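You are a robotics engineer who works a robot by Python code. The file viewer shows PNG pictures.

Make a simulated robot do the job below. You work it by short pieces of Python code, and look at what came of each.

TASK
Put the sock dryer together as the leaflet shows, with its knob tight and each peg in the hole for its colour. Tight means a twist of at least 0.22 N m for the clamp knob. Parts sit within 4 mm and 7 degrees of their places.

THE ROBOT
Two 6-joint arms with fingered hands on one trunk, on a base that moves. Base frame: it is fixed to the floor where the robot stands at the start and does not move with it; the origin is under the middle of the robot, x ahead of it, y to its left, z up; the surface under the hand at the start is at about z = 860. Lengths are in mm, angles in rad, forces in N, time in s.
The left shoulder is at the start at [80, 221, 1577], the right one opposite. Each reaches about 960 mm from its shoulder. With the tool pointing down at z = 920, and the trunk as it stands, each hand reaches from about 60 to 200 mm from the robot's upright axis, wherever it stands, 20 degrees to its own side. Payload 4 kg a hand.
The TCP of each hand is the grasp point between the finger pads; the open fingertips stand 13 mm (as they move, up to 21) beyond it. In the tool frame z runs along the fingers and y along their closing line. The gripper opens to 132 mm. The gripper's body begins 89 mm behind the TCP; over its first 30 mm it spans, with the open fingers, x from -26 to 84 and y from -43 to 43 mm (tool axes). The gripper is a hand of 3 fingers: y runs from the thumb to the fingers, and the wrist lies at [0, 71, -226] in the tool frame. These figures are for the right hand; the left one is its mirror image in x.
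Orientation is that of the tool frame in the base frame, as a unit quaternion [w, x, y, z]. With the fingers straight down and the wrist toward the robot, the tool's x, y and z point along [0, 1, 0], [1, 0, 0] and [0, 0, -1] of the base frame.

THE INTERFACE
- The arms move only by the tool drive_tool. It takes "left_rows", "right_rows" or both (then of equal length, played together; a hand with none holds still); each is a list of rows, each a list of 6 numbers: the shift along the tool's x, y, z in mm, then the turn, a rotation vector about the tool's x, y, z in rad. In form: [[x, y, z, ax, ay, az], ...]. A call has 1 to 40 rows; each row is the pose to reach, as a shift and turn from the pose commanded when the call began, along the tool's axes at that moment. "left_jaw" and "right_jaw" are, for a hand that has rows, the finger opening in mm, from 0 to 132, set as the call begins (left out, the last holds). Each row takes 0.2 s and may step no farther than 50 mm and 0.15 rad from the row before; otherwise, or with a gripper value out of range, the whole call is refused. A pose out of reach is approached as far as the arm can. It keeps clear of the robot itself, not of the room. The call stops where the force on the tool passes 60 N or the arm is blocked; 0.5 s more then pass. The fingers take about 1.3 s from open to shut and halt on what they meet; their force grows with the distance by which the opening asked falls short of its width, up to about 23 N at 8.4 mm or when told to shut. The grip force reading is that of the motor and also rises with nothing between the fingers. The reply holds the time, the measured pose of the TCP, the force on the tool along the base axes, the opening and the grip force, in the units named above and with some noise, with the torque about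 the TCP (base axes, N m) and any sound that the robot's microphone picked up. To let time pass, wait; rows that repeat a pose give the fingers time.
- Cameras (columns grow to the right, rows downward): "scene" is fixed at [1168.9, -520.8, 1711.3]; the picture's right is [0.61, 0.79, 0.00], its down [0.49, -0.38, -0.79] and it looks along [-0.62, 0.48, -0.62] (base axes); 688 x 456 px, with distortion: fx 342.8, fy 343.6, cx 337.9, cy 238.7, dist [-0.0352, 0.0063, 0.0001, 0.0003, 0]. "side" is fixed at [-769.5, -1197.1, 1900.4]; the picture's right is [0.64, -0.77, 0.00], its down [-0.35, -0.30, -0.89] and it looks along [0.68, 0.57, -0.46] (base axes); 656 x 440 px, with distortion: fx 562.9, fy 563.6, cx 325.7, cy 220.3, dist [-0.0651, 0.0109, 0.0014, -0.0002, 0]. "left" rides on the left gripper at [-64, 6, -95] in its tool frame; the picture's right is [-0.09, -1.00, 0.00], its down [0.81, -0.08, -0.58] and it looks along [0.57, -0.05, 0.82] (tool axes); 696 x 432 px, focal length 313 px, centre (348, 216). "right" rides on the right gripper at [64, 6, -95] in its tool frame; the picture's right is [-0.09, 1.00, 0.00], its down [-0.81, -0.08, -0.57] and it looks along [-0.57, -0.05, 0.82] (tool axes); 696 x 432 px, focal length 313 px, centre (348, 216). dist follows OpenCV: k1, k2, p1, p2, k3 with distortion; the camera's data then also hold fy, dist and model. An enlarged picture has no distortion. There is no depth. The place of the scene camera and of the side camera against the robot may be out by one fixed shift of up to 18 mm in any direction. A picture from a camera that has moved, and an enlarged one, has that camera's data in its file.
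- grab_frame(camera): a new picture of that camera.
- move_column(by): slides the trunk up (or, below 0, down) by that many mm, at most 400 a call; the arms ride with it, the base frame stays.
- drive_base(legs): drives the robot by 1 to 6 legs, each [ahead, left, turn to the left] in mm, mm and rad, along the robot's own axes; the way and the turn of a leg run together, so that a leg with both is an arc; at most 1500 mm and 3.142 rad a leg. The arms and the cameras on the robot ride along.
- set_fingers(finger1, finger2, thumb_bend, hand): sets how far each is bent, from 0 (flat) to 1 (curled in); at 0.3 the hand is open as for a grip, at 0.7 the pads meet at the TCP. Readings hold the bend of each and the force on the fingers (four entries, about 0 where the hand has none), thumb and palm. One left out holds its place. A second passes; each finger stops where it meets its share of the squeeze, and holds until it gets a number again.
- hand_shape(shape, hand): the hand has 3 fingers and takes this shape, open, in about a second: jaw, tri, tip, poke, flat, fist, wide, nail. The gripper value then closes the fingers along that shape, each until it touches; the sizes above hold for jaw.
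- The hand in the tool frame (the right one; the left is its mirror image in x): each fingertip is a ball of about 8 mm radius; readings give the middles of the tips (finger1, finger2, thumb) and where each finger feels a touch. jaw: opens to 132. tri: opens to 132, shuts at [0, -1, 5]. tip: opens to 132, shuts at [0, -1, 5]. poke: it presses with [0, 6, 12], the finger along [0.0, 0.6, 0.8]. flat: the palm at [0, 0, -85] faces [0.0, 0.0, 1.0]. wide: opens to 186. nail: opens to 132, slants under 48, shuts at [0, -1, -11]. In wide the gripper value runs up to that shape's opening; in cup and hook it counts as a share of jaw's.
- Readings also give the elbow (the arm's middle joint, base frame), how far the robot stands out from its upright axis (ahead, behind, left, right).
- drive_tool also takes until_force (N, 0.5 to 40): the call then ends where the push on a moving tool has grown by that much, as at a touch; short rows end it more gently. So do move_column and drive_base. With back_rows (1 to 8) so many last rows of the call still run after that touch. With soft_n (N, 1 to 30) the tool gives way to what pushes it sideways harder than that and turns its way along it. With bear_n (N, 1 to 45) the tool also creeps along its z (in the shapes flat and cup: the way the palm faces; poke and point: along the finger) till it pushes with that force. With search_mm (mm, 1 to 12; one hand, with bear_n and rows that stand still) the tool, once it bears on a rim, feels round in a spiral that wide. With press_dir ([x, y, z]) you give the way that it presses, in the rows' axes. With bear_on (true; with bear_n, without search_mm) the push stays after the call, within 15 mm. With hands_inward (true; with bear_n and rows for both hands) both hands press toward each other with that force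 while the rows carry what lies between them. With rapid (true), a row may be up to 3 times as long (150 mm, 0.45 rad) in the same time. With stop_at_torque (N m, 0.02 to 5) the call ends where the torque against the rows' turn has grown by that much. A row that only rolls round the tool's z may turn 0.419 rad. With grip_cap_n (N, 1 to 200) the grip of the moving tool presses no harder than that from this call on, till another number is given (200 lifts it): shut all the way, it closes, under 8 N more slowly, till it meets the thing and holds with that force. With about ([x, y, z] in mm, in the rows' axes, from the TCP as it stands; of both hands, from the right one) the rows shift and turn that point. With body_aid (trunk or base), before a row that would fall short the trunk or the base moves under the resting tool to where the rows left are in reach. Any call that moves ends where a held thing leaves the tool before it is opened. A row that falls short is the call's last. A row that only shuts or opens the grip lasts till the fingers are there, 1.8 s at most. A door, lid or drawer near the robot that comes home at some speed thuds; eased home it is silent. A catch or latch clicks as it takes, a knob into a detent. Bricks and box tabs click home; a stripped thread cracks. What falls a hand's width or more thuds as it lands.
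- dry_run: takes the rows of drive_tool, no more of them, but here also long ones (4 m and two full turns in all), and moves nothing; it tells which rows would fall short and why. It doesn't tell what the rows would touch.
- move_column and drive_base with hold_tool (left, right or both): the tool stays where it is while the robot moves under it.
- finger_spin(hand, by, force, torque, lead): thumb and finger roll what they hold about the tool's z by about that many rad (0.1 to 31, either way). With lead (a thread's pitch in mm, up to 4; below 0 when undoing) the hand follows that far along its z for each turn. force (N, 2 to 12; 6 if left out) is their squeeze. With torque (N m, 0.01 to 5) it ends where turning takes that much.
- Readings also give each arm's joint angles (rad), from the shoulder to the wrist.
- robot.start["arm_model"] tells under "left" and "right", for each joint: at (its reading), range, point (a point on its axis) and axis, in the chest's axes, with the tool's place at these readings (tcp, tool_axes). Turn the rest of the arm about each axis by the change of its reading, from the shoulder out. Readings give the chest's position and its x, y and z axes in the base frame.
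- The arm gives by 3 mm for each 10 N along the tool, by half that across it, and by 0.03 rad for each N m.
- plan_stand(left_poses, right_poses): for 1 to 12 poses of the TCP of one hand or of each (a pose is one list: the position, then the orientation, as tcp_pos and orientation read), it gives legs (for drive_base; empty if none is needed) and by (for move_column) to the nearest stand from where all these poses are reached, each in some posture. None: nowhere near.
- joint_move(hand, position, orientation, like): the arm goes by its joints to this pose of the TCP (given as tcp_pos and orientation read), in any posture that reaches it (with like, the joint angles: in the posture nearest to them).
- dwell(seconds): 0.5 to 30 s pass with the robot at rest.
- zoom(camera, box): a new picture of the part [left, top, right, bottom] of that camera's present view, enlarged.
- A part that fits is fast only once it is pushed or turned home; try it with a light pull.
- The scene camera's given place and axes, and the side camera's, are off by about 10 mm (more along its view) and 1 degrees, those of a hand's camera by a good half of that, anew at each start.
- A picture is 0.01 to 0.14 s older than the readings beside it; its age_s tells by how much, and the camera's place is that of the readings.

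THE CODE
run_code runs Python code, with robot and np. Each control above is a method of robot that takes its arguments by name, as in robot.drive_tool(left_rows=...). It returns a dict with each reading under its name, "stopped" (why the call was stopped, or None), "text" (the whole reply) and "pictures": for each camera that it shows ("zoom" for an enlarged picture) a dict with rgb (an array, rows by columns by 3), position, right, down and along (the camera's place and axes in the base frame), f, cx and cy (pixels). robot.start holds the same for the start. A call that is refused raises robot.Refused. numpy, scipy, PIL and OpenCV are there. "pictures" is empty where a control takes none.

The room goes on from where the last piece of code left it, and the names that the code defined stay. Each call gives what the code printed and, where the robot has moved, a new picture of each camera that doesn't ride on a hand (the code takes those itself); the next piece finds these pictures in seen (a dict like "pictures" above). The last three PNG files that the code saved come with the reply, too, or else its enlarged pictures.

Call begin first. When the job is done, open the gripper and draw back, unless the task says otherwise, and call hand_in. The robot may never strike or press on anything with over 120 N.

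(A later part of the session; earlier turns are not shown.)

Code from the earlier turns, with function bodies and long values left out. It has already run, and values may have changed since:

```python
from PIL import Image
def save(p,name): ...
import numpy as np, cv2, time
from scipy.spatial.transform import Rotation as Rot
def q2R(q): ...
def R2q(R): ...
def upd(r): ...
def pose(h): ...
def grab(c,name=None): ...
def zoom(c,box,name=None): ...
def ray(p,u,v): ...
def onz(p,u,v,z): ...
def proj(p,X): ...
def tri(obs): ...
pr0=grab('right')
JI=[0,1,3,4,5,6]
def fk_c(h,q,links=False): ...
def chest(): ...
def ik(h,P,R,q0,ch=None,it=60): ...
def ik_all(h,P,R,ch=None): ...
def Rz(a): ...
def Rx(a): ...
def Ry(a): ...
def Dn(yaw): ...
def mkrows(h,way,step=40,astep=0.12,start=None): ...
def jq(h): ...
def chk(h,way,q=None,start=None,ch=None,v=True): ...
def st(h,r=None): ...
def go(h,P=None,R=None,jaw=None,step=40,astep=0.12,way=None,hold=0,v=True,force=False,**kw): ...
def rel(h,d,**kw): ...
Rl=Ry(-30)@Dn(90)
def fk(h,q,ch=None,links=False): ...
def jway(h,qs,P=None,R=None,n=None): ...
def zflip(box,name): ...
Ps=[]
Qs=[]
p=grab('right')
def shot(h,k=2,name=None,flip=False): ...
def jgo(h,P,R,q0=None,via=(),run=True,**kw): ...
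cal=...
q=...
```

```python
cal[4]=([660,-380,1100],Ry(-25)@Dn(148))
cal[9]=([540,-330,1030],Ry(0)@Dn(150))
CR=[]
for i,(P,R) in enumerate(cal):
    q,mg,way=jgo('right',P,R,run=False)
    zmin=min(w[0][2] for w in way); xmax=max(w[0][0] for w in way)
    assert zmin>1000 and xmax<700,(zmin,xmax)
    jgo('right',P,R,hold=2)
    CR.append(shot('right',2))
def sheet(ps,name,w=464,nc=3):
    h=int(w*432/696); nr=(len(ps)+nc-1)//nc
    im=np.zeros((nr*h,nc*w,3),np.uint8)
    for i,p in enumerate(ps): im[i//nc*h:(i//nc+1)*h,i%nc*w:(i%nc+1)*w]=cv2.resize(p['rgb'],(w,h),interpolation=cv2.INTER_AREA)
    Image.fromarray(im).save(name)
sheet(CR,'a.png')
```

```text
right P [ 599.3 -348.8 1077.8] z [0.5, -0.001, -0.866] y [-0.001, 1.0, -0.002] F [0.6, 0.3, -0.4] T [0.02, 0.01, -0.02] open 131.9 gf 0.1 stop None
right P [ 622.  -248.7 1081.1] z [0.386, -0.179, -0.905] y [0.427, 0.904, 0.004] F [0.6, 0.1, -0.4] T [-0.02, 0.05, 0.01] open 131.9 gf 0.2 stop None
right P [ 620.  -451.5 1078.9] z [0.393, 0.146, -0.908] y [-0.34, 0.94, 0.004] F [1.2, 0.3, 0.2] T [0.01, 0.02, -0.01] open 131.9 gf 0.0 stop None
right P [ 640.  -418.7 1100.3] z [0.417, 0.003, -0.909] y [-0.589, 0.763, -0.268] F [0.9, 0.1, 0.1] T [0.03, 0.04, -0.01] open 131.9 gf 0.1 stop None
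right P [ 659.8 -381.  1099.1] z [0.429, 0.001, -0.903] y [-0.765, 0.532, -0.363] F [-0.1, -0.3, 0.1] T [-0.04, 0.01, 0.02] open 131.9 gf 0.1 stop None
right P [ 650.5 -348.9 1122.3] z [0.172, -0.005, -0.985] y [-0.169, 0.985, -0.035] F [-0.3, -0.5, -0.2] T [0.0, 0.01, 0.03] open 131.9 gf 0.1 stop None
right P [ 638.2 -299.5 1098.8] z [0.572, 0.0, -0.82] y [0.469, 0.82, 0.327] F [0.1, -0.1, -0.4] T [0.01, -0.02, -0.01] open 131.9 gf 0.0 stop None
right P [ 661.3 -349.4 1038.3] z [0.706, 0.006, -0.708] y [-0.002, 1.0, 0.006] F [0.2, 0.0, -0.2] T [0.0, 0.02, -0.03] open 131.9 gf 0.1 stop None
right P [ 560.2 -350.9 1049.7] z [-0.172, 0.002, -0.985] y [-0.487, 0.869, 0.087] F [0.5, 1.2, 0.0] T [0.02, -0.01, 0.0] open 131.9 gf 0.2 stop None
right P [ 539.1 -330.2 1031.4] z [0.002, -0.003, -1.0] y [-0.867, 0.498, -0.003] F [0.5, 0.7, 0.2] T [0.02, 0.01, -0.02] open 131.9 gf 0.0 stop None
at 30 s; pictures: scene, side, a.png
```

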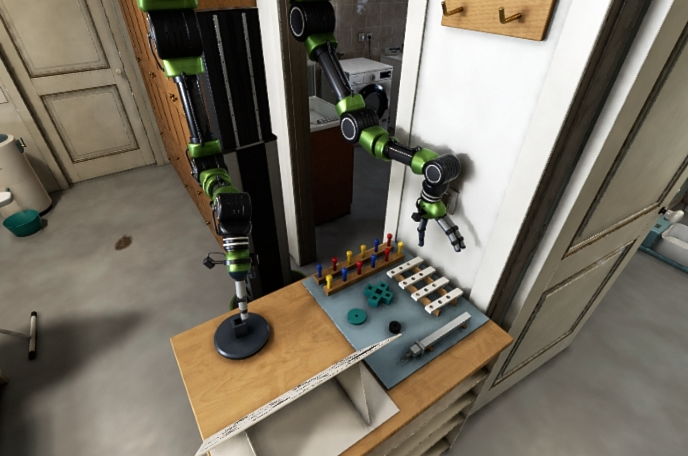

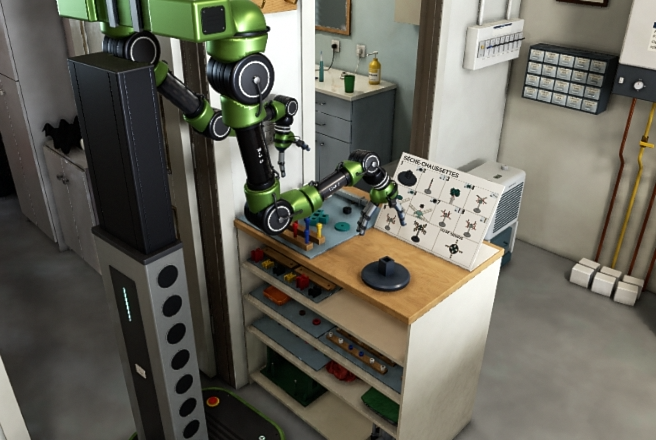

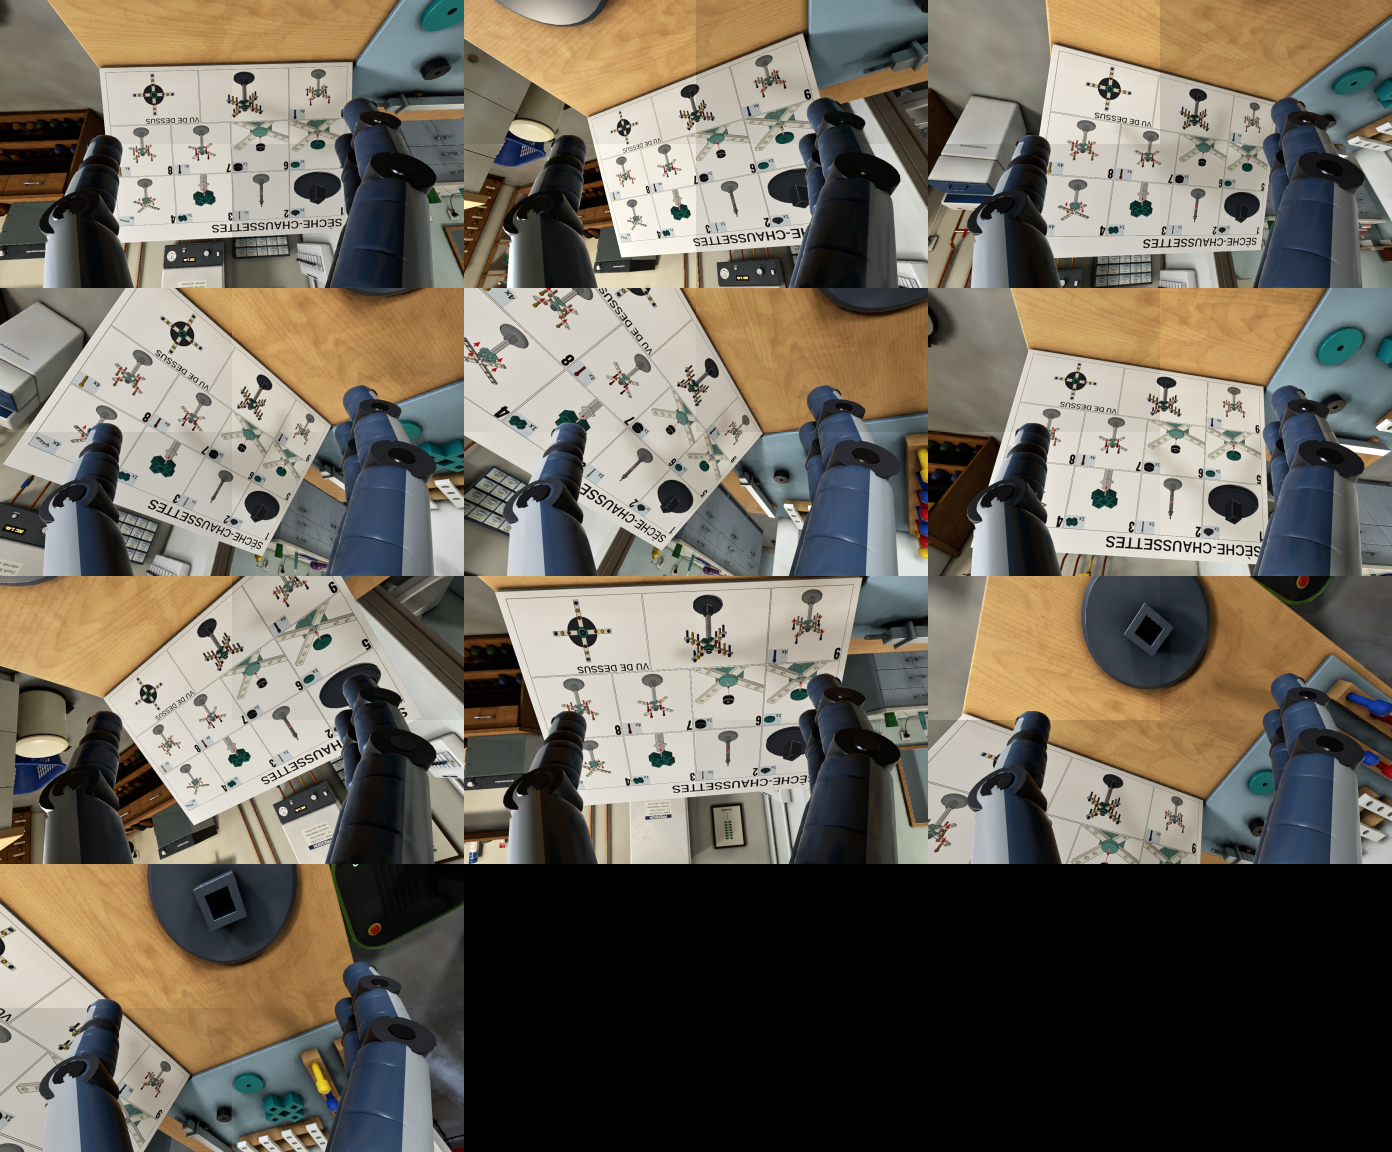

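```python
from scipy.optimize import least_squares
from scipy.sparse import lil_matrix
import itertools, pickle
sift=cv2.SIFT_create(nfeatures=5000,contrastThreshold=0.02,enable_precise_upscale=True) if 'enable_precise_upscale' in cv2.SIFT_create.__doc__ else cv2.SIFT_create(5000,contrastThreshold=0.02)
print('precise' , 'enable_precise_upscale' in cv2.SIFT_create.__doc__)
def camR(p):
    M=np.array([p['right'],p['down'],p['along']]).T; u,_,vt=np.linalg.svd(M); return u@vt
def feats(p):
    if 'kp' not in p:
        g=cv2.cvtColor(p['rgb'],cv2.COLOR_RGB2GRAY)
        k,d=sift.detectAndCompute(g,None); p['kp']=np.array([x.pt for x in k])+0.5; p['des']=d
    return p['kp'],p['des']
def rays(p,uv):
    d=np.c_[(uv[:,0]-p['cx'])/p['f'],(uv[:,1]-p['cy'])/p.get('fy',p['f']),np.ones(len(uv))]@camR(p).T
    return d/np.linalg.norm(d,axis=1)[:,None]
def tracks(ps,tol=12,maxd=900):
    par={}
    def find(a):
        while par.setdefault(a,a)!=a: a=par[a]
        return a
    bf=cv2.BFMatcher()
    for i,j in itertools.combinations(range(len(ps)),2):
        ki,di=feats(ps[i]);kj,dj=feats(ps[j])
        m=[a for a,b in bf.knnMatch(di,dj,k=2) if a.distance<0.75*b.distance]
        if len(m)<12: continue
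        a=np.array([x.queryIdx for x in m]);b=np.array([x.trainIdx for x in m])
        ri,rj=rays(ps[i],ki[a]),rays(ps[j],kj[b]); w=ps[j]['position']-ps[i]['position']
        n=np.cross(ri,rj); nn=np.linalg.norm(n,axis=1)+1e-9
        dist=np.abs(n@w)/nn; s=(np.cross(w,rj)*n).sum(1)/nn**2; t=(np.cross(w,ri)*n).sum(1)/nn**2
        ok=(dist<tol)&(s>140)&(t>140)&(s<maxd)&(t<maxd)&(np.linalg.norm(ki[a]-kj[b],axis=1)>4)
        if ok.sum()<12: continue
        a,b=a[ok],b[ok]
        F,inl=cv2.findFundamentalMat(ki[a],kj[b],cv2.FM_RANSAC,1.2,0.999)
        if inl is None: continue
        for x,y in zip(a[inl.ravel()>0],b[inl.ravel()>0]): par[find((i,x))]=find((j,y))
    T={}
    for a in list(par): T.setdefault(find(a),[]).append(a)
    return [t for t in T.values() if len(t)>=3 and len({a[0] for a in t})==len(t)]
def bundle(ps,T,sp=0.5,sr=0.002,fitf=False,x0=None):
    vi=np.array([a[0] for t in T for a in t]); ti=np.array([k for k,t in enumerate(T) for a in t]); uv=np.array([ps[a[0]]['kp'][a[1]] for t in T for a in t])
    C0=np.array([p['position'] for p in ps]); R0=np.array([camR(p) for p in ps]); n=len(ps)
    f=np.array([p['f'] for p in ps])[vi]; c=np.array([[p['cx'],p['cy']] for p in ps])[vi]
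    def res(x,full=False):
        d=x[7:].reshape(n,6)
        C=C0+R0@x[:3]+d[:,:3]; R=R0@Rot.from_rotvec(x[3:6]/300).as_matrix()@Rot.from_rotvec(d[:,3:]/300).as_matrix()
        ff=f*(1+x[6]/300)
        dc=np.c_[(uv-c)/ff[:,None],np.ones(len(uv))]; dw=np.einsum('nij,nj->ni',R[vi],dc); dw/=np.linalg.norm(dw,axis=1)[:,None]
        M=np.eye(3)-dw[:,:,None]*dw[:,None,:]
        A=np.zeros((len(T),3,3));b=np.zeros((len(T),3)); np.add.at(A,ti,M); np.add.at(b,ti,np.einsum('nij,nj->ni',M,C[vi]))
        X=np.linalg.solve(A+1e-9*np.eye(3),b[...,None])[...,0]
        Xc=np.einsum('nji,nj->ni',R[vi],X[ti]-C[vi]); e=Xc[:,:2]/Xc[:,2:]*ff[:,None]+c-uv
        if full: return X,e,ti,C,R
        e=e.ravel()/0.7; e=np.sign(e)*np.sqrt(2*np.log1p(e*e/2)+1e-18) 
        return np.r_[e,d[:,:3].ravel()/sp,d[:,3:].ravel()/300/sr,x[:3]/6,x[3:6]/300/0.012,x[6]/(3 if fitf else 0.001)]
    x=np.zeros(7+6*n) if x0 is None else x0
    s=least_squares(res,x,max_nfev=40)
    cov=np.linalg.inv(s.jac.T@s.jac)
    return s.x,np.sqrt(np.diag(cov)),res(s.x,True)
t=time.time()
T=tracks(CR); print(len(T),time.time()-t)
x,sg,(X,e,ti,C,R)=bundle(CR,T); print(x[:7],sg[:7],np.median(np.abs(e)),time.time()-t)
bad=set(ti[np.linalg.norm(e,axis=1)>2]); T2=[t_ for k,t_ in enumerate(T) if k not in bad]
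x,sg,(X,e,ti,C,R)=bundle(CR,T2,x0=x); print(len(T2),x[:7],sg[:7],np.median(np.abs(e))); print(x[7:].reshape(-1,6))
x2,sg2,_=bundle(CR,T2,x0=x,fitf=True); print(x2[:7],sg2[:7])
```

```text
precise True
1729 32.076836347579956
[ 1.18 -3.74 -6.86 -2.03  3.31 -0.88 -0.  ] [0.45 0.54 0.65 0.39 0.44 0.48 0.  ] 0.10180518112316861 37.82087755203247
1687 [ 1.17 -3.75 -6.92 -2.04  3.32 -0.88 -0.  ] [0.45 0.54 0.65 0.39 0.45 0.48 0.  ] 0.09891550672602989
[[-0.63 -0.67 -0.16  0.22 -0.09 -0.1 ]
 [ 0.26  0.32 -0.31 -0.22  0.54 -0.24]
 [ 0.05  0.39 -0.6   0.66 -0.27 -0.06]
 [-0.41 -1.1  -0.76  0.26  0.12  0.19]
 [-0.01  0.34  1.04 -0.23  0.48  0.34]
 [-0.4   0.01 -0.09 -0.14 -0.32  0.11]
 [ 0.13  0.1   0.68 -0.36 -0.03 -0.39]
 [ 0.04  0.14  1.15 -0.08  0.06  0.19]
 [ 0.41  0.98  0.22  0.01 -0.2  -0.33]
 [ 0.57 -0.51 -1.17 -0.17 -0.21  0.27]]
[ 1.18 -3.74 -6.83 -2.01  3.31 -0.88 -0.11] [0.45 0.54 0.67 0.39 0.45 0.48 0.16]
at 30 s; pictures: none, as the robot has not moved
```

```python
CAL={'right':x[:6].copy(),'left':np.zeros(6)}
def setcam(p,C,R):
    p=dict(p); p['position']=np.array(C); p['right'],p['down'],p['along']=R[:,0],R[:,1],R[:,2]; return p
def fix(p,h=None):
    h=h or p['hand']; c=CAL[h]; R=camR(p)
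    return setcam(p,p['position']+R@c[:3],R@Rot.from_rotvec(c[3:]/300).as_matrix())
CRf=[setcam(p,C[i],R[i]) for i,p in enumerate(CR)]
MAPX=np.array([X[k] for k,t_ in enumerate(T2) for a in t_]); MAPD=np.array([CR[a[0]]['des'][a[1]] for t_ in T2 for a in t_])
def loc(p,tol=15,v=True):
    k,d=feats(p); pr=proj(p,MAPX); zz=(MAPX-p['position'])@p['along']
    vis=np.where((zz>50)&(pr[:,0]>0)&(pr[:,1]>0)&(pr[:,0]<p['rgb'].shape[1])&(pr[:,1]<p['rgb'].shape[0]))[0]
    m=cv2.BFMatcher().match(d,MAPD[vis]); m=[a for a in m if a.distance<230 and np.linalg.norm(pr[vis[a.trainIdx]]-k[a.queryIdx])<tol]
    Xs=MAPX[vis[[a.trainIdx for a in m]]]; uv=k[[a.queryIdx for a in m]]
    R0=camR(p)
    def res(x): return (proj(setcam(p,p['position']+x[:3],R0@Rot.from_rotvec(x[3:]/300).as_matrix()),Xs)-uv).ravel()
    s=least_squares(res,np.zeros(6),loss='soft_l1'); s=least_squares(res,s.x,loss='cauchy',f_scale=0.5)
    if v: print('loc n',len(m),'d',s.x,'med',np.median(np.abs(s.fun)).round(2))
    return setcam(p,p['position']+s.x[:3],R0@Rot.from_rotvec(s.x[3:]/300).as_matrix())
jgo('right',[620,-350,1080],Rl,hold=2)
for d in ([0,0,0],[0,0,0],[1,0,0],[1,0,0],[0,5,0],[0,-5,0],[0,0,20],[0,0,-20]):
    P,R_=pose('right')
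    r=upd(robot.drive_tool(right_rows=[list(map(float,np.r_[R_.T@d,0,0,0]))]*3))
    p=fix(shot('right',2)); pl=loc(p,v=False)
    Pt=pl['position']+camR(pl)@camR(p).T@(pose('right')[0]-p['position'])
    print(d,'read',pose('right')[0],'seen',Pt,'diff',Pt-pose('right')[0],Rot.from_matrix(camR(pl)@camR(p).T).as_rotvec()*1000,r['chest position'])
save(CRf[9],'a.png')
```

```text
right P [ 619.8 -350.4 1081. ] z [0.499, 0.003, -0.867] y [-0.006, 1.0, 0.0] F [0.1, -0.2, 0.7] T [-0.03, 0.0, 0.01] open 131.9 gf 0.0 stop None
[0, 0, 0] read [ 619.7 -350.4 1081. ] seen [ 620.79 -350.69 1081.74] diff [ 1.09 -0.29  0.74] [-0.55 -1.27 -0.95] [4.1, 1.3, 1576.4]
[0, 0, 0] read [ 619.7 -350.4 1081. ] seen [ 620.76 -350.7  1081.76] diff [ 1.06 -0.3   0.76] [-0.57 -1.35 -0.96] [4.0, 1.3, 1576.4]
[1, 0, 0] read [ 620.5 -350.9 1079. ] seen [ 620.5  -352.03 1079.01] diff [ 0.   -1.13  0.01] [-0.39  0.11  0.56] [4.1, 1.3, 1576.4]
[1, 0, 0] read [ 621.2 -349.4 1080.1] seen [ 621.05 -349.41 1080.78] diff [-0.15 -0.01  0.68] [-0.02 -0.38  0.41] [4.1, 1.3, 1576.4]
[0, 5, 0] read [ 622.1 -344.9 1079.4] seen [ 622.7  -345.53 1080.04] diff [ 0.6  -0.63  0.64] [-0.79 -0.01 -0.47] [4.1, 1.5, 1576.4]
[0, -5, 0] read [ 621.7 -348.1 1080.2] seen [ 622.53 -348.39 1080.26] diff [ 0.83 -0.29  0.06] [-1.23 -1.5  -0.17] [4.1, 1.2, 1576.4]
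[0, 0, 20] read [ 623.6 -350.  1101.1] seen [ 623.03 -350.48 1102.89] diff [-0.57 -0.48  1.79] [-0.07  0.32  1.03] [4.0, 1.4, 1576.4]
[0, 0, -20] read [ 621.5 -350.1 1081.1] seen [ 621.02 -350.51 1082.44] diff [-0.48 -0.41  1.34] [-0.12  0.58  0.76] [4.0, 1.3, 1576.4]
at 39 s; pictures: scene, side, a.png
```

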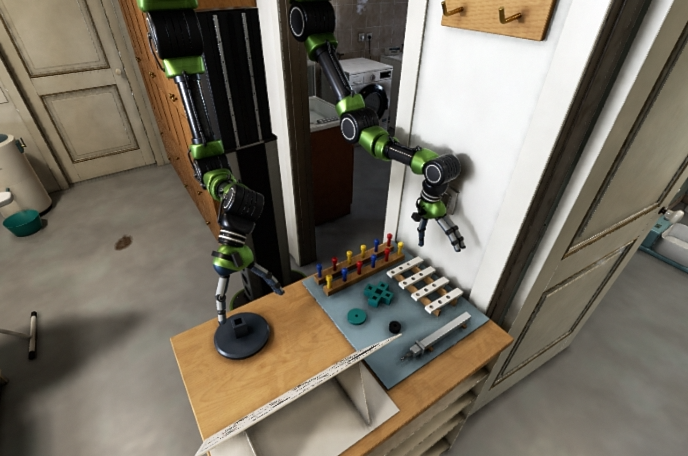

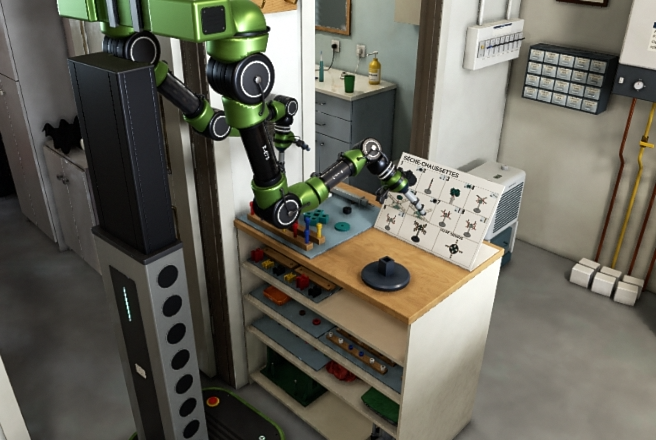

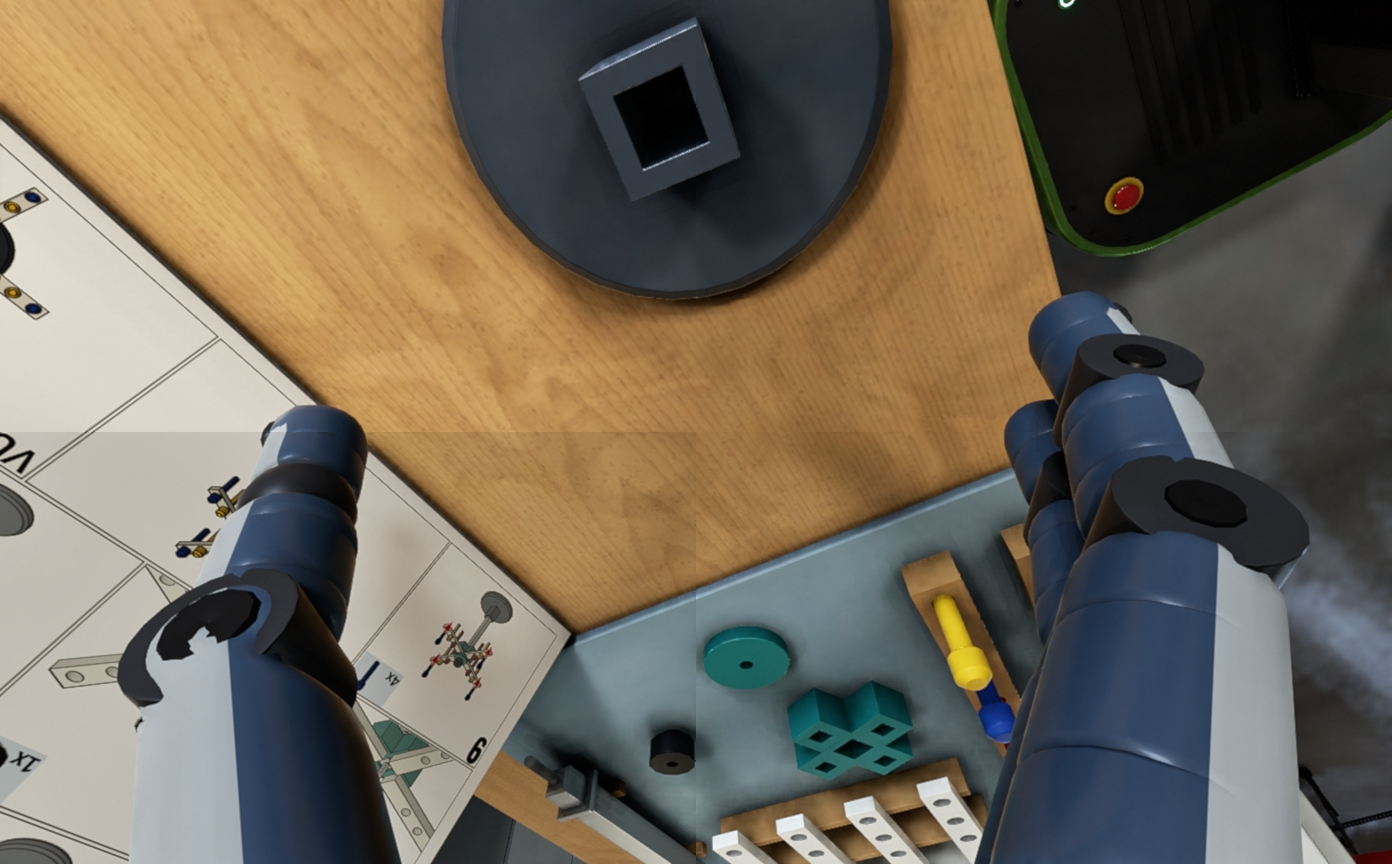

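```python
from scipy.ndimage import map_coordinates, gaussian_filter
def sq(c,a,w,h=None,n=8,m=0.12):
    h=h or w; Rr=Rz(a); cs=[np.array(c,float)+Rr@np.array([sx*w/2,sy*h/2,0]) for sx,sy in ((1,1),(-1,1),(-1,-1),(1,-1))]
    return np.vstack([seg(cs[i],cs[(i+1)%4],n,m) for i in range(4)])
def seg(a,b,n=8,m=0.12):
    a=np.array(a,float);b=np.array(b,float);t=np.linspace(m,1-m,n)[:,None]
    return np.c_[a+(b-a)*t,np.tile((b-a)/np.linalg.norm(b-a),(n,1))]
def circ(c,r,n=24,a0=0,a1=360,Rr=np.eye(3)):
    t=np.radians(np.linspace(a0,a1,n,endpoint=(a1-a0<360)))
    return np.c_[np.array(c,float)+r*np.c_[np.cos(t),np.sin(t),0*t]@Rr.T,np.c_[-np.sin(t),np.cos(t),0*t]@Rr.T]
def smooth(p):
    if 'sm' not in p: p['sm']=gaussian_filter(np.sqrt(p['rgb'].astype(np.float32)+4)*16,(1,1,0))
    return p['sm']
def efit(ps,model,x0,ws=(12,6,3),thr=1.5,fixed=(),v=True,prior=None):
    x=np.array(x0,float); free=[i for i in range(len(x)) if i not in fixed]
    for w in ws:
        obs=[]
        for k,p in enumerate(ps):
            M=model(x,k); uv=proj(p,M[:,:3]); tn=proj(p,M[:,:3]+0.1*M[:,3:])-uv; tn/=np.linalg.norm(tn,axis=1)[:,None]; nn=np.c_[-tn[:,1],tn[:,0]]
            s=np.arange(-w-1,w+1.01,0.5); im=smooth(p); H,W=im.shape[:2]
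            pr=0
            for o in (-1.5,0,1.5):
                pts=uv[:,None]+nn[:,None]*s[None,:,None]+o*tn[:,None]-0.5
                pr=pr+np.stack([map_coordinates(im[...,c],[pts[...,1],pts[...,0]],order=1,mode='nearest') for c in range(3)],-1)/3
            g=np.linalg.norm(pr[:,2:]-pr[:,:-2],axis=-1); ss=s[1:-1]
            j=np.argmax((g*np.exp(-0.5*(ss/w)**2))[:,1:-1],1)+1; i=np.arange(len(j))
            a,b,c=g[i,j-1],g[i,j],g[i,j+1]; off=ss[j]+0.5*np.clip(0.5*(a-c)/np.minimum(a-2*b+c,-1e-6),-1,1)
            ok=(b>thr)&(uv[:,0]>2)&(uv[:,1]>2)&(uv[:,0]<W-2)&(uv[:,1]<H-2)
            obs.append((ok,uv+nn*off[:,None],nn))
        def res(y):
            xx=x.copy();xx[free]=y
            r=[((proj(p,model(xx,k)[:,:3])-o[1])*o[2]).sum(1)[o[0]] for k,(p,o) in enumerate(zip(ps,obs))]
            if prior is not None: r.append((xx-np.array(x0,float))/np.array(prior,float))
            return np.concatenate(r)
        s_=least_squares(res,x[free],loss='cauchy',f_scale=max(0.6,w/4)); x[free]=s_.x
    if v: print('fit',x,'n',len(s_.fun),'med %.2f inl %.2f'%(np.median(np.abs(s_.fun)),np.mean(np.abs(s_.fun)<1.5)))
    return x
def over(ps,model,x,name='a.png',size=460,pad=30,nc=3):
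    tiles=[]
    for k,p in enumerate(ps):
        uv=proj(p,model(x,k)[:,:3]); c=(uv.min(0)+uv.max(0))/2; hw=(uv.max(0)-uv.min(0)).max()/2+pad; s=size/(2*hw)
        A=np.array([[s,0,size/2-s*(c[0]-0.5)-0.5],[0,s,size/2-s*(c[1]-0.5)-0.5]])
        im=cv2.warpAffine(p['rgb'],A,(size,size),flags=cv2.INTER_CUBIC); im=(255*(im/255.)**0.7).astype(np.uint8)
        for u in (uv-c)*s+size/2-0.5: cv2.circle(im,(int(u[0]*8),int(u[1]*8)),10,(255,0,255),-1,cv2.LINE_AA,3)
        tiles.append(im)
    nc=min(nc,len(tiles))
    while len(tiles)%nc: tiles.append(tiles[0]*0)
    Image.fromarray(np.vstack([np.hstack(tiles[i:i+nc]) for i in range(0,len(tiles),nc)])).save(name)
pr0['hand']='right'; pr0f=fix(pr0)
Xs,e_=tri([(CRf[9],661,117),(CRf[8],(1148-928)*3,(629-576)*3),(pr0f,218,276)]); print(Xs,e_)
cs=[onz(CRf[9],u,v,Xs[2]) for u,v in [(580,79),(697,18),(739,157),(635,201),(613,93),(682,65),(708,142),(644,168)]]
print(np.array(cs)); d=cs[2]-cs[3]; a=np.degrees(np.arctan2(d[1],d[0]))%90; print(a,np.linalg.norm(d))
msock=lambda x,k: np.vstack([sq(x[:3],x[3],x[4]),sq(x[:3],x[3],x[5])])
xs=efit([CRf[8],CRf[9],pr0f],msock,[*Xs,a,np.linalg.norm(d),np.linalg.norm(cs[6]-cs[7])],ws=(6,4,3))
over([CRf[8],CRf[9],pr0f],msock,xs)
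```

```text
[ 522.58 -367.99  929.66] [0.8, 0.9, 0.3]
[[ 536.07 -388.08  929.66]
 [ 500.88 -381.16  929.66]
 [ 510.28 -345.3   929.66]
 [ 543.86 -352.92  929.66]
 [ 530.65 -380.09  929.66]
 [ 510.51 -374.55  929.66]
 [ 515.62 -354.04  929.66]
 [ 535.64 -359.05  929.66]]
77.21695943421582 34.42737748409002
fit [ 523.22 -366.89  930.49   76.74   36.09   20.78] n 192 med 0.41 inl 0.89
at 39 s; pictures: a.png
```

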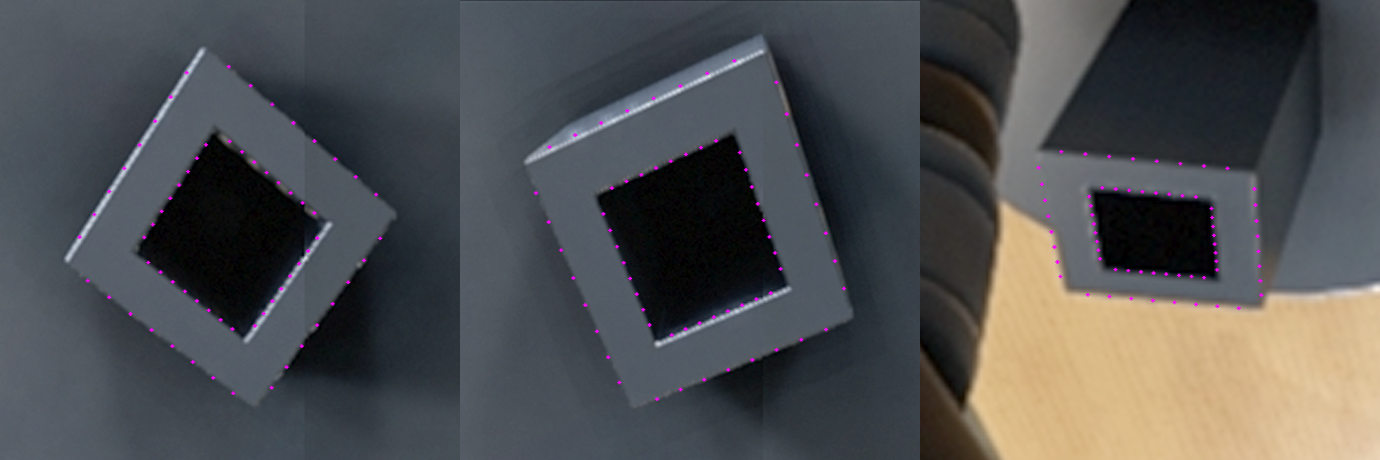

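```python
SOCK=xs.copy()
sv=[([560,-150,1050],Dn(140)),
([560,-20,1050],Rx(-15)@Dn(150)),
([640,-20,1050],Ry(-10)@Rx(-5)@Dn(130)),
([720,-10,1060],Ry(-20)@Dn(110)),
([600,40,1060],Ry(5)@Dn(110)),
([480,40,1060],Dn(140)),
]
q=jq('right')
for P,R in sv:
    q,e,mg=ik('right',P,R,q); print(P,q[JI],round(e,4),round(mg,2), fk('right',q,links=True)[2][[3,5]].ravel())
```

```text
[560, -150, 1050] [-0.26  0.18  1.69 -0.56 -1.45 -2.23] 0.0 0.56 [ 179.7  -192.11 1214.6   505.79 -104.55 1280.61]
[560, -20, 1050] [-0.61  0.36  1.39 -0.83 -1.52 -2.16] 0.0 0.48 [ 216.84 -123.21 1239.51  498.72   72.53 1263.79]
[640, -20, 1050] [-0.52  0.48  1.21 -0.85 -1.46 -1.72] 0.0 0.55 [ 258.15 -116.82 1261.65  556.99   53.61 1263.81]
[720, -10, 1060] [-0.47  0.68  0.88 -0.86 -1.42 -1.25] 0.0 0.59 [ 315.69  -98.53 1309.98  620.07   56.43 1268.76]
[600, 40, 1060] [-0.56  0.69  0.94 -0.65 -1.81 -1.49] 0.0001 0.2 [ 304.91  -76.64 1311.4   595.53  106.43 1291.9 ]
[480, 40, 1060] [-0.72  0.24  1.65 -0.7  -1.72 -1.89] 0.0 0.29 [ 172.53 -136.78 1221.1   425.8    85.43 1290.63]
at 39 s; pictures: none, as the robot has not moved
```

```python
sv=[([560,-150,1050],Dn(140)),
([560,-50,1050],Rx(-15)@Dn(150)),
([640,-30,1050],Ry(-10)@Rx(-5)@Dn(130)),
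([710,-20,1060],Ry(-20)@Dn(110)),
([520,-30,1050],Ry(5)@Dn(115)),
]
SV=[]
for P,R in sv:
    q,mg,way=jgo('right',P,R,run=False); print(mg,min(w[0][2] for w in way))
    jgo('right',P,R,hold=2)
    SV.append(shot('right',2))
sheet(SV,'a.png',696,2)
```

```text
0.5592392394899515 1050.0
right P [ 561.5 -148.7 1049.7] z [0.002, 0.005, -1.0] y [-0.765, 0.644, 0.002] F [0.2, -0.4, 0.8] T [-0.04, 0.0, -0.03] open 131.9 gf 0.2 stop None
0.5034996059194745 1044.9892863854566
right P [ 560.9  -51.6 1049.8] z [0.001, -0.264, -0.964] y [-0.863, 0.487, -0.134] F [-0.5, -0.2, 0.2] T [0.0, 0.0, 0.01] open 131.9 gf 0.1 stop None
0.5528477182748204 1045.8675482152446
right P [ 639.6  -28.3 1050.1] z [0.168, -0.085, -0.982] y [-0.626, 0.761, -0.173] F [-0.7, 0.6, 0.4] T [0.0, 0.01, 0.0] open 131.9 gf 0.2 stop None
0.5640735070388647 1049.5185673359265
right P [ 711.2  -22.9 1058.7] z [0.341, 0.005, -0.94] y [-0.326, 0.939, -0.114] F [0.2, 0.7, 0.3] T [-0.01, 0.01, 0.02] open 131.9 gf 0.0 stop None
0.12112615252308867 1046.4800682490636
right P [ 522.3  -26.6 1052.4] z [-0.084, 0.002, -0.996] y [-0.413, 0.91, 0.037] F [-0.4, -0.6, 0.0] T [0.0, -0.01, 0.0] open 131.9 gf 0.0 stop None
at 48 s; pictures: scene, side, a.png
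```

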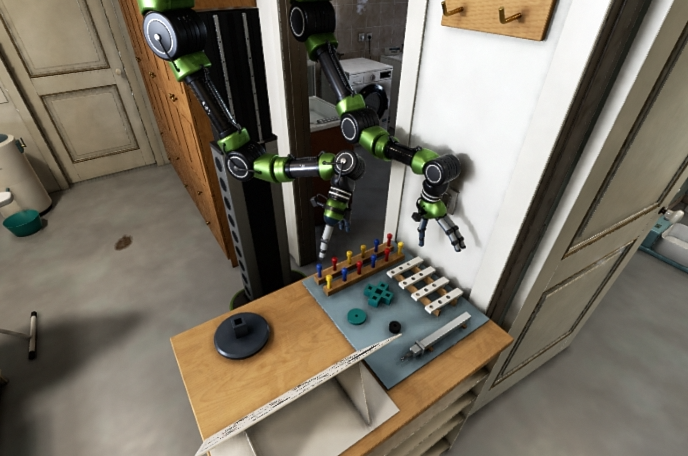

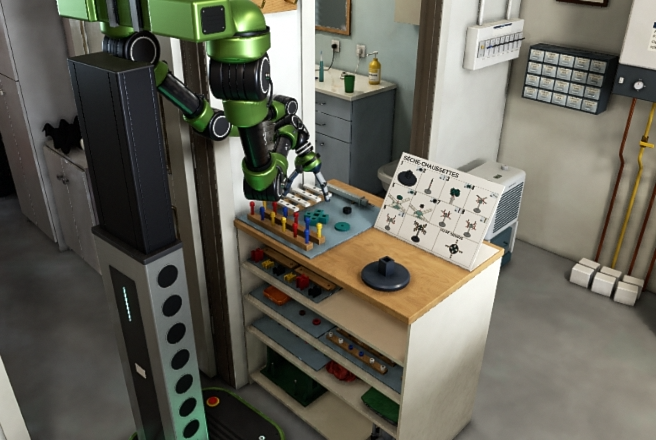

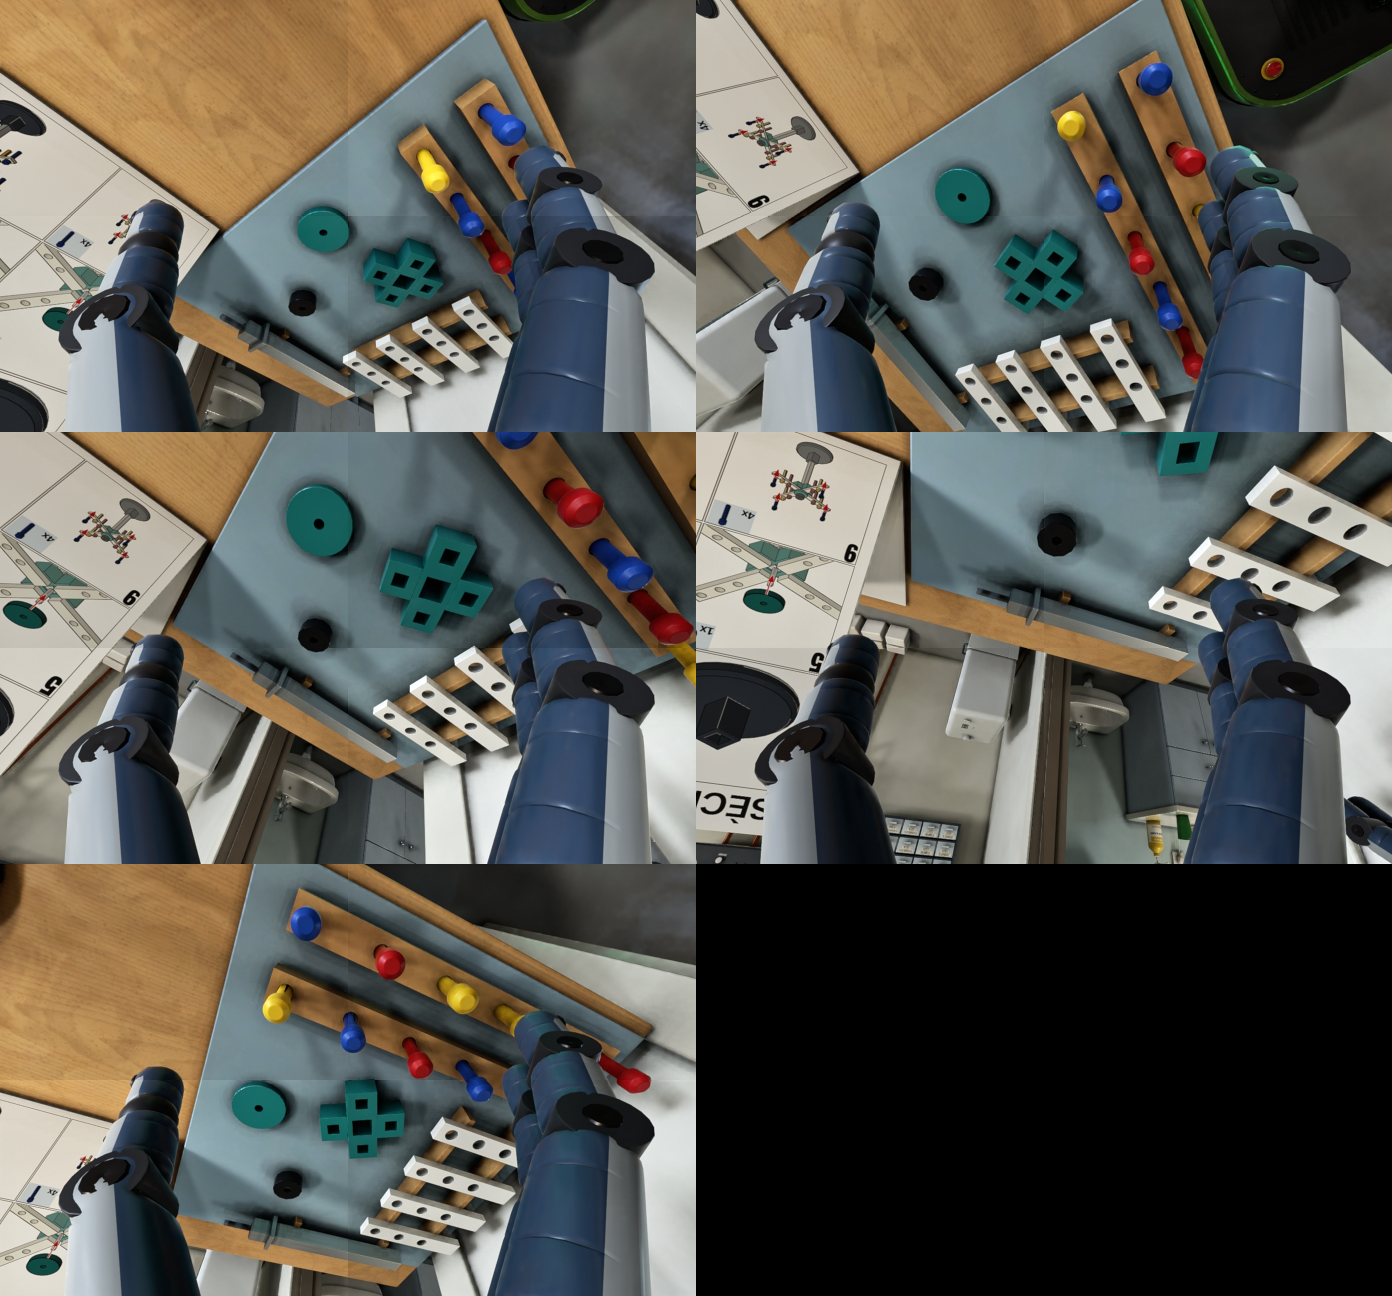

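```python
SVf=[fix(p) for p in SV]
def T_(*o):
    return tri([(SVf[k],(u-696*(k%2))*2,(v-432*(k//2))*2) for k,u,v in o])
print('hub',T_((0,403,281),(1,1042,276),(2,437,588),(4,362,1126)))
print('wash',T_((0,323,232),(1,961,197),(2,319,523),(4,259,1108)))
print('knob',T_((1,925,286),(2,314,638),(3,1056,541),(4,288,1187)))
print('bar1 h1',T_((0,471,312),(1,1109,339),(4,452,1135)))
print('bar1 h3',T_((0,495,340),(1,1137,386),(4,501,1148)))
print('bar4 h1',T_((1,972,380),(2,391,714),(3,1170,604),(4,375,1231)))
print('peg',T_((0,513,129),(1,1158,76),(4,306,923)),T_((0,436,180),(1,1070,124),(4,275,1007)))
print('tablecorner',T_((2,375,779),(4,397,1286)), T_((2,426,759),(4,416,1268)))
print('near left corner',onz(SVf[4],653*2,(1029-864)*2,860))
print('post end',T_((2,397,745),(3,1190,648),(4,402,1256)),'tip',T_((2,234,656),(3,979,592),(4,226,1223)))
save(SVf[2],'a.png')
```

```text
hub (array([657.12,  48.08, 893.65]), [2.4, 3.0, 0.8, 0.7])
wash (array([680.43, -62.11, 878.76]), [0.4, 1.0, 0.5, 1.1])
knob (array([791.38,  -1.7 , 879.03]), [0.8, 0.3, 0.7, 0.7])
bar1 h1 (array([628.03, 136.31, 908.93]), [0.6, 1.0, 1.1])
bar1 h3 (array([630.8 , 198.29, 913.55]), [3.6, 1.0, 4.6])
bar4 h1 (array([806.75, 122.1 , 906.08]), [0.9, 1.1, 1.2, 1.9])
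peg (array([483.67, -59.91, 939.1 ]), [0.7, 0.8, 1.0]) (array([544.07, -65.51, 938.99]), [0.8, 1.1, 1.3])
tablecorner (array([1029.3 ,  265.16,  852.8 ]), [0.7, 0.7]) (array([786.73, 158.55, 957.72]), [2.8, 2.8])
near left corner [467.2 306.1 860. ]
post end (array([885.56, 200.89, 882.48]), [7.6, 4.2, 3.4]) tip (array([870.01, -64.48, 891.26]), [0.3, 0.5, 0.3])
at 48 s; pictures: a.png
```

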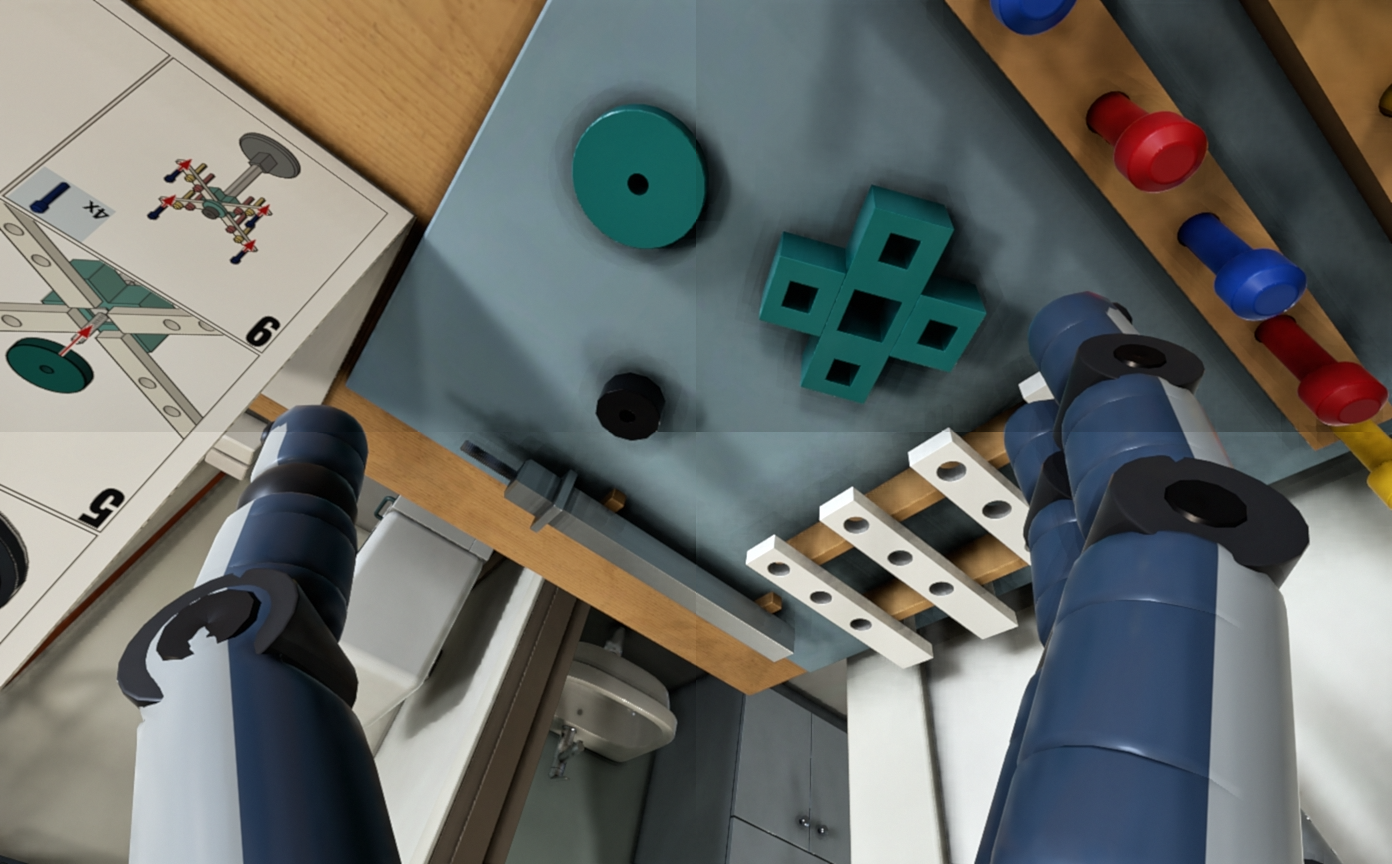

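```python
def mhub(x,k):
    c=np.array(x[:3]);a=x[3];L,W,wi,d,ws=x[4:9];out=[sq(c,a,wi,n=4)]
    for i in range(4):
        Rr=Rz(a+90*i); out+=[sq(c+Rr@[d,0,0],a,ws,n=3,m=0.2),seg(c+Rr@[L,-W/2,0],c+Rr@[L,W/2,0],5),seg(c+Rr@[L,W/2,0],c+Rr@[W/2,W/2,0],5),seg(c+Rr@[L,-W/2,0],c+Rr@[W/2,-W/2,0],5)]
    return np.vstack(out)
pts=[onz(SVf[2],u,v,895) for u,v in [(899,250),(938,335),(842,371),(798,296),(868,313)]]; print(np.array(pts))
d=pts[2]-pts[0]; a=np.degrees(np.arctan2(d[1],d[0])); print(a,np.linalg.norm(d)/2)
V=[SVf[1],SVf[2],SVf[4]]
HUB=efit(V,mhub,[*pts[4],a,42,30,19,np.linalg.norm(d)/2,12],ws=(8,5,3)); over(V,mhub,HUB,'a.png')
mw=lambda x,k: np.vstack([circ(x[:3],x[3]),circ(x[:3],x[4],10)])
WASH=efit(V,mw,[680.4,-62,878,27,4],ws=(8,5,3)); over(V,mw,WASH,'b.png')
def mbar(x,k):
    c=np.array(x[:3]);Rr=Rz(x[3]);e,L,W,sp,r=x[4:9]
    return np.vstack([sq(c+Rr@[L/2-e,0,0],x[3],L,W,8)]+[circ(c+Rr@[i*sp,0,0],r,10) for i in range(3)])
print(np.array([onz(SVf[2],u,v,907) for u,v in [(778,569),(820,597),(860,624),(747,562),(775,535),(903,668),(932,655)]]))
B4=efit([SVf[0],SVf[2],SVf[4]],mbar,[806.7,122,907,84.5,15,145,22,35,6.5],ws=(6,4,3)); over([SVf[0],SVf[2],SVf[4]],mbar,B4,'c.png')
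```

```text
[[630.66  36.08 895.  ]
 [647.48  76.77 895.  ]
 [687.61  59.07 895.  ]
 [671.21  18.6  895.  ]
 [658.51  46.76 895.  ]]
21.983486507772202 30.70488284207712
fit [660.87  49.88 891.45  22.22  45.24  32.29  20.86  31.32  12.38] n 372 med 0.38 inl 0.95
fit [681.93 -61.65 876.05  28.82   4.32] n 102 med 0.39 inl 0.97
[[809.59 122.17 907.  ]
 [812.14 157.21 907.  ]
 [814.96 192.82 907.  ]
 [817.78 105.25 907.  ]
 [787.21 101.61 907.  ]
 [830.76 246.72 907.  ]
 [806.18 246.69 907.  ]]
fit [809.54 123.24 906.92  85.43  14.85 142.91  24.24  35.65   6.  ] n 186 med 0.45 inl 0.91
at 48 s; pictures: a.png, b.png, c.png
```

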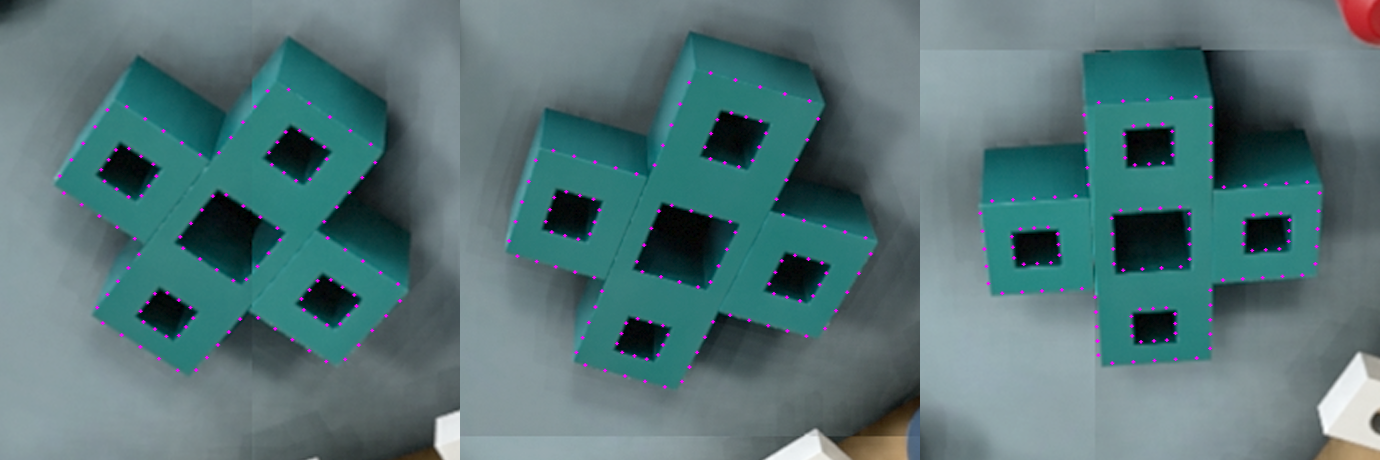

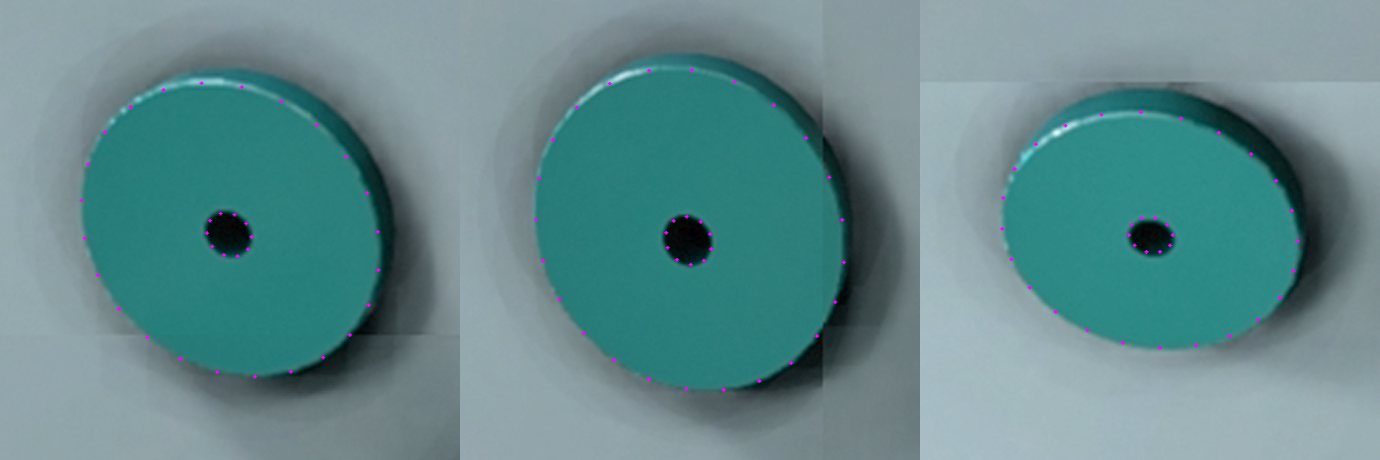

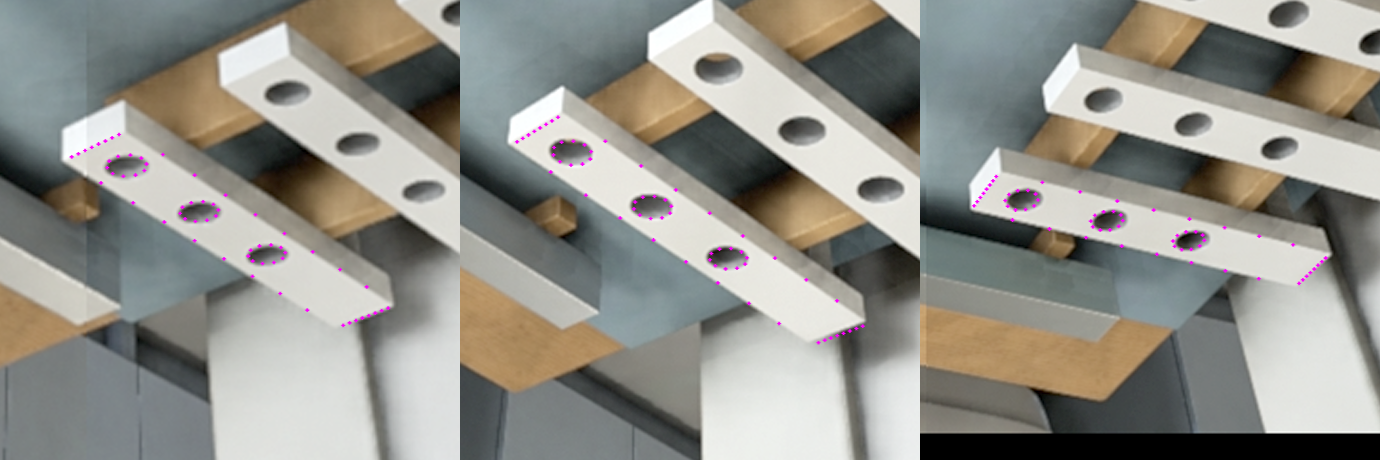

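```python
jgo('right',[480,-250,1080],Ry(-10)@Dn(110),hold=1)
def fshot(c,box,k,name=None):
    W,H=(688,456) if c=='scene' else (656,440)
    l,t,nx,ny=box; w,h=W//k,H//k; assert W%k==0 and H%k==0
    img=np.zeros((H*ny,W*nx,3),np.uint8); info=[]
    for j in range(ny):
        for i in range(nx):
            p=robot.zoom(camera=c,box=[l+i*w,t+j*h,l+(i+1)*w,t+(j+1)*h])['pictures']['zoom']
            img[j*H:(j+1)*H,i*W:(i+1)*W]=p['rgb']; info.append((p['f'],p['cx']+i*W,p['cy']+j*H))
            if i==0 and j==0: p0=dict(p)
    p0['rgb']=img;p0['hand']=c; p0['info']=info
    if name: save(p0,name)
    return p0
zs=fshot('scene',[170,215,2,2],4,'a.png'); print(zs['info'])
zd=fshot('side',[210,140,2,2],4,'b.png'); print(zd['info'])
```

```text
right P [ 479.3 -250.9 1076.1] z [0.171, -0.004, -0.985] y [-0.339, 0.939, -0.063] F [-0.5, 0.5, 0.2] T [-0.04, -0.05, 0.04] open 131.9 gf 0.1 stop None
Traceback (most recent call last):
  File "code21", line 15, in <module>
    zs=fshot('scene',[170,215,2,2],4,'a.png'); print(zs['info'])
  File "code21", line 10, in fshot
    img[j*H:(j+1)*H,i*W:(i+1)*W]=p['rgb']; info.append((p['f'],p['cx']+i*W,p['cy']+j*H))
    ~~~^^^^^^^^^^^^^^^^^^^^^^^^^
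ValueError: could not broadcast input array from shape (452,688,3) into shape (456,688,3)
at 50 s; pictures: scene, side, 156_zoom.png
```

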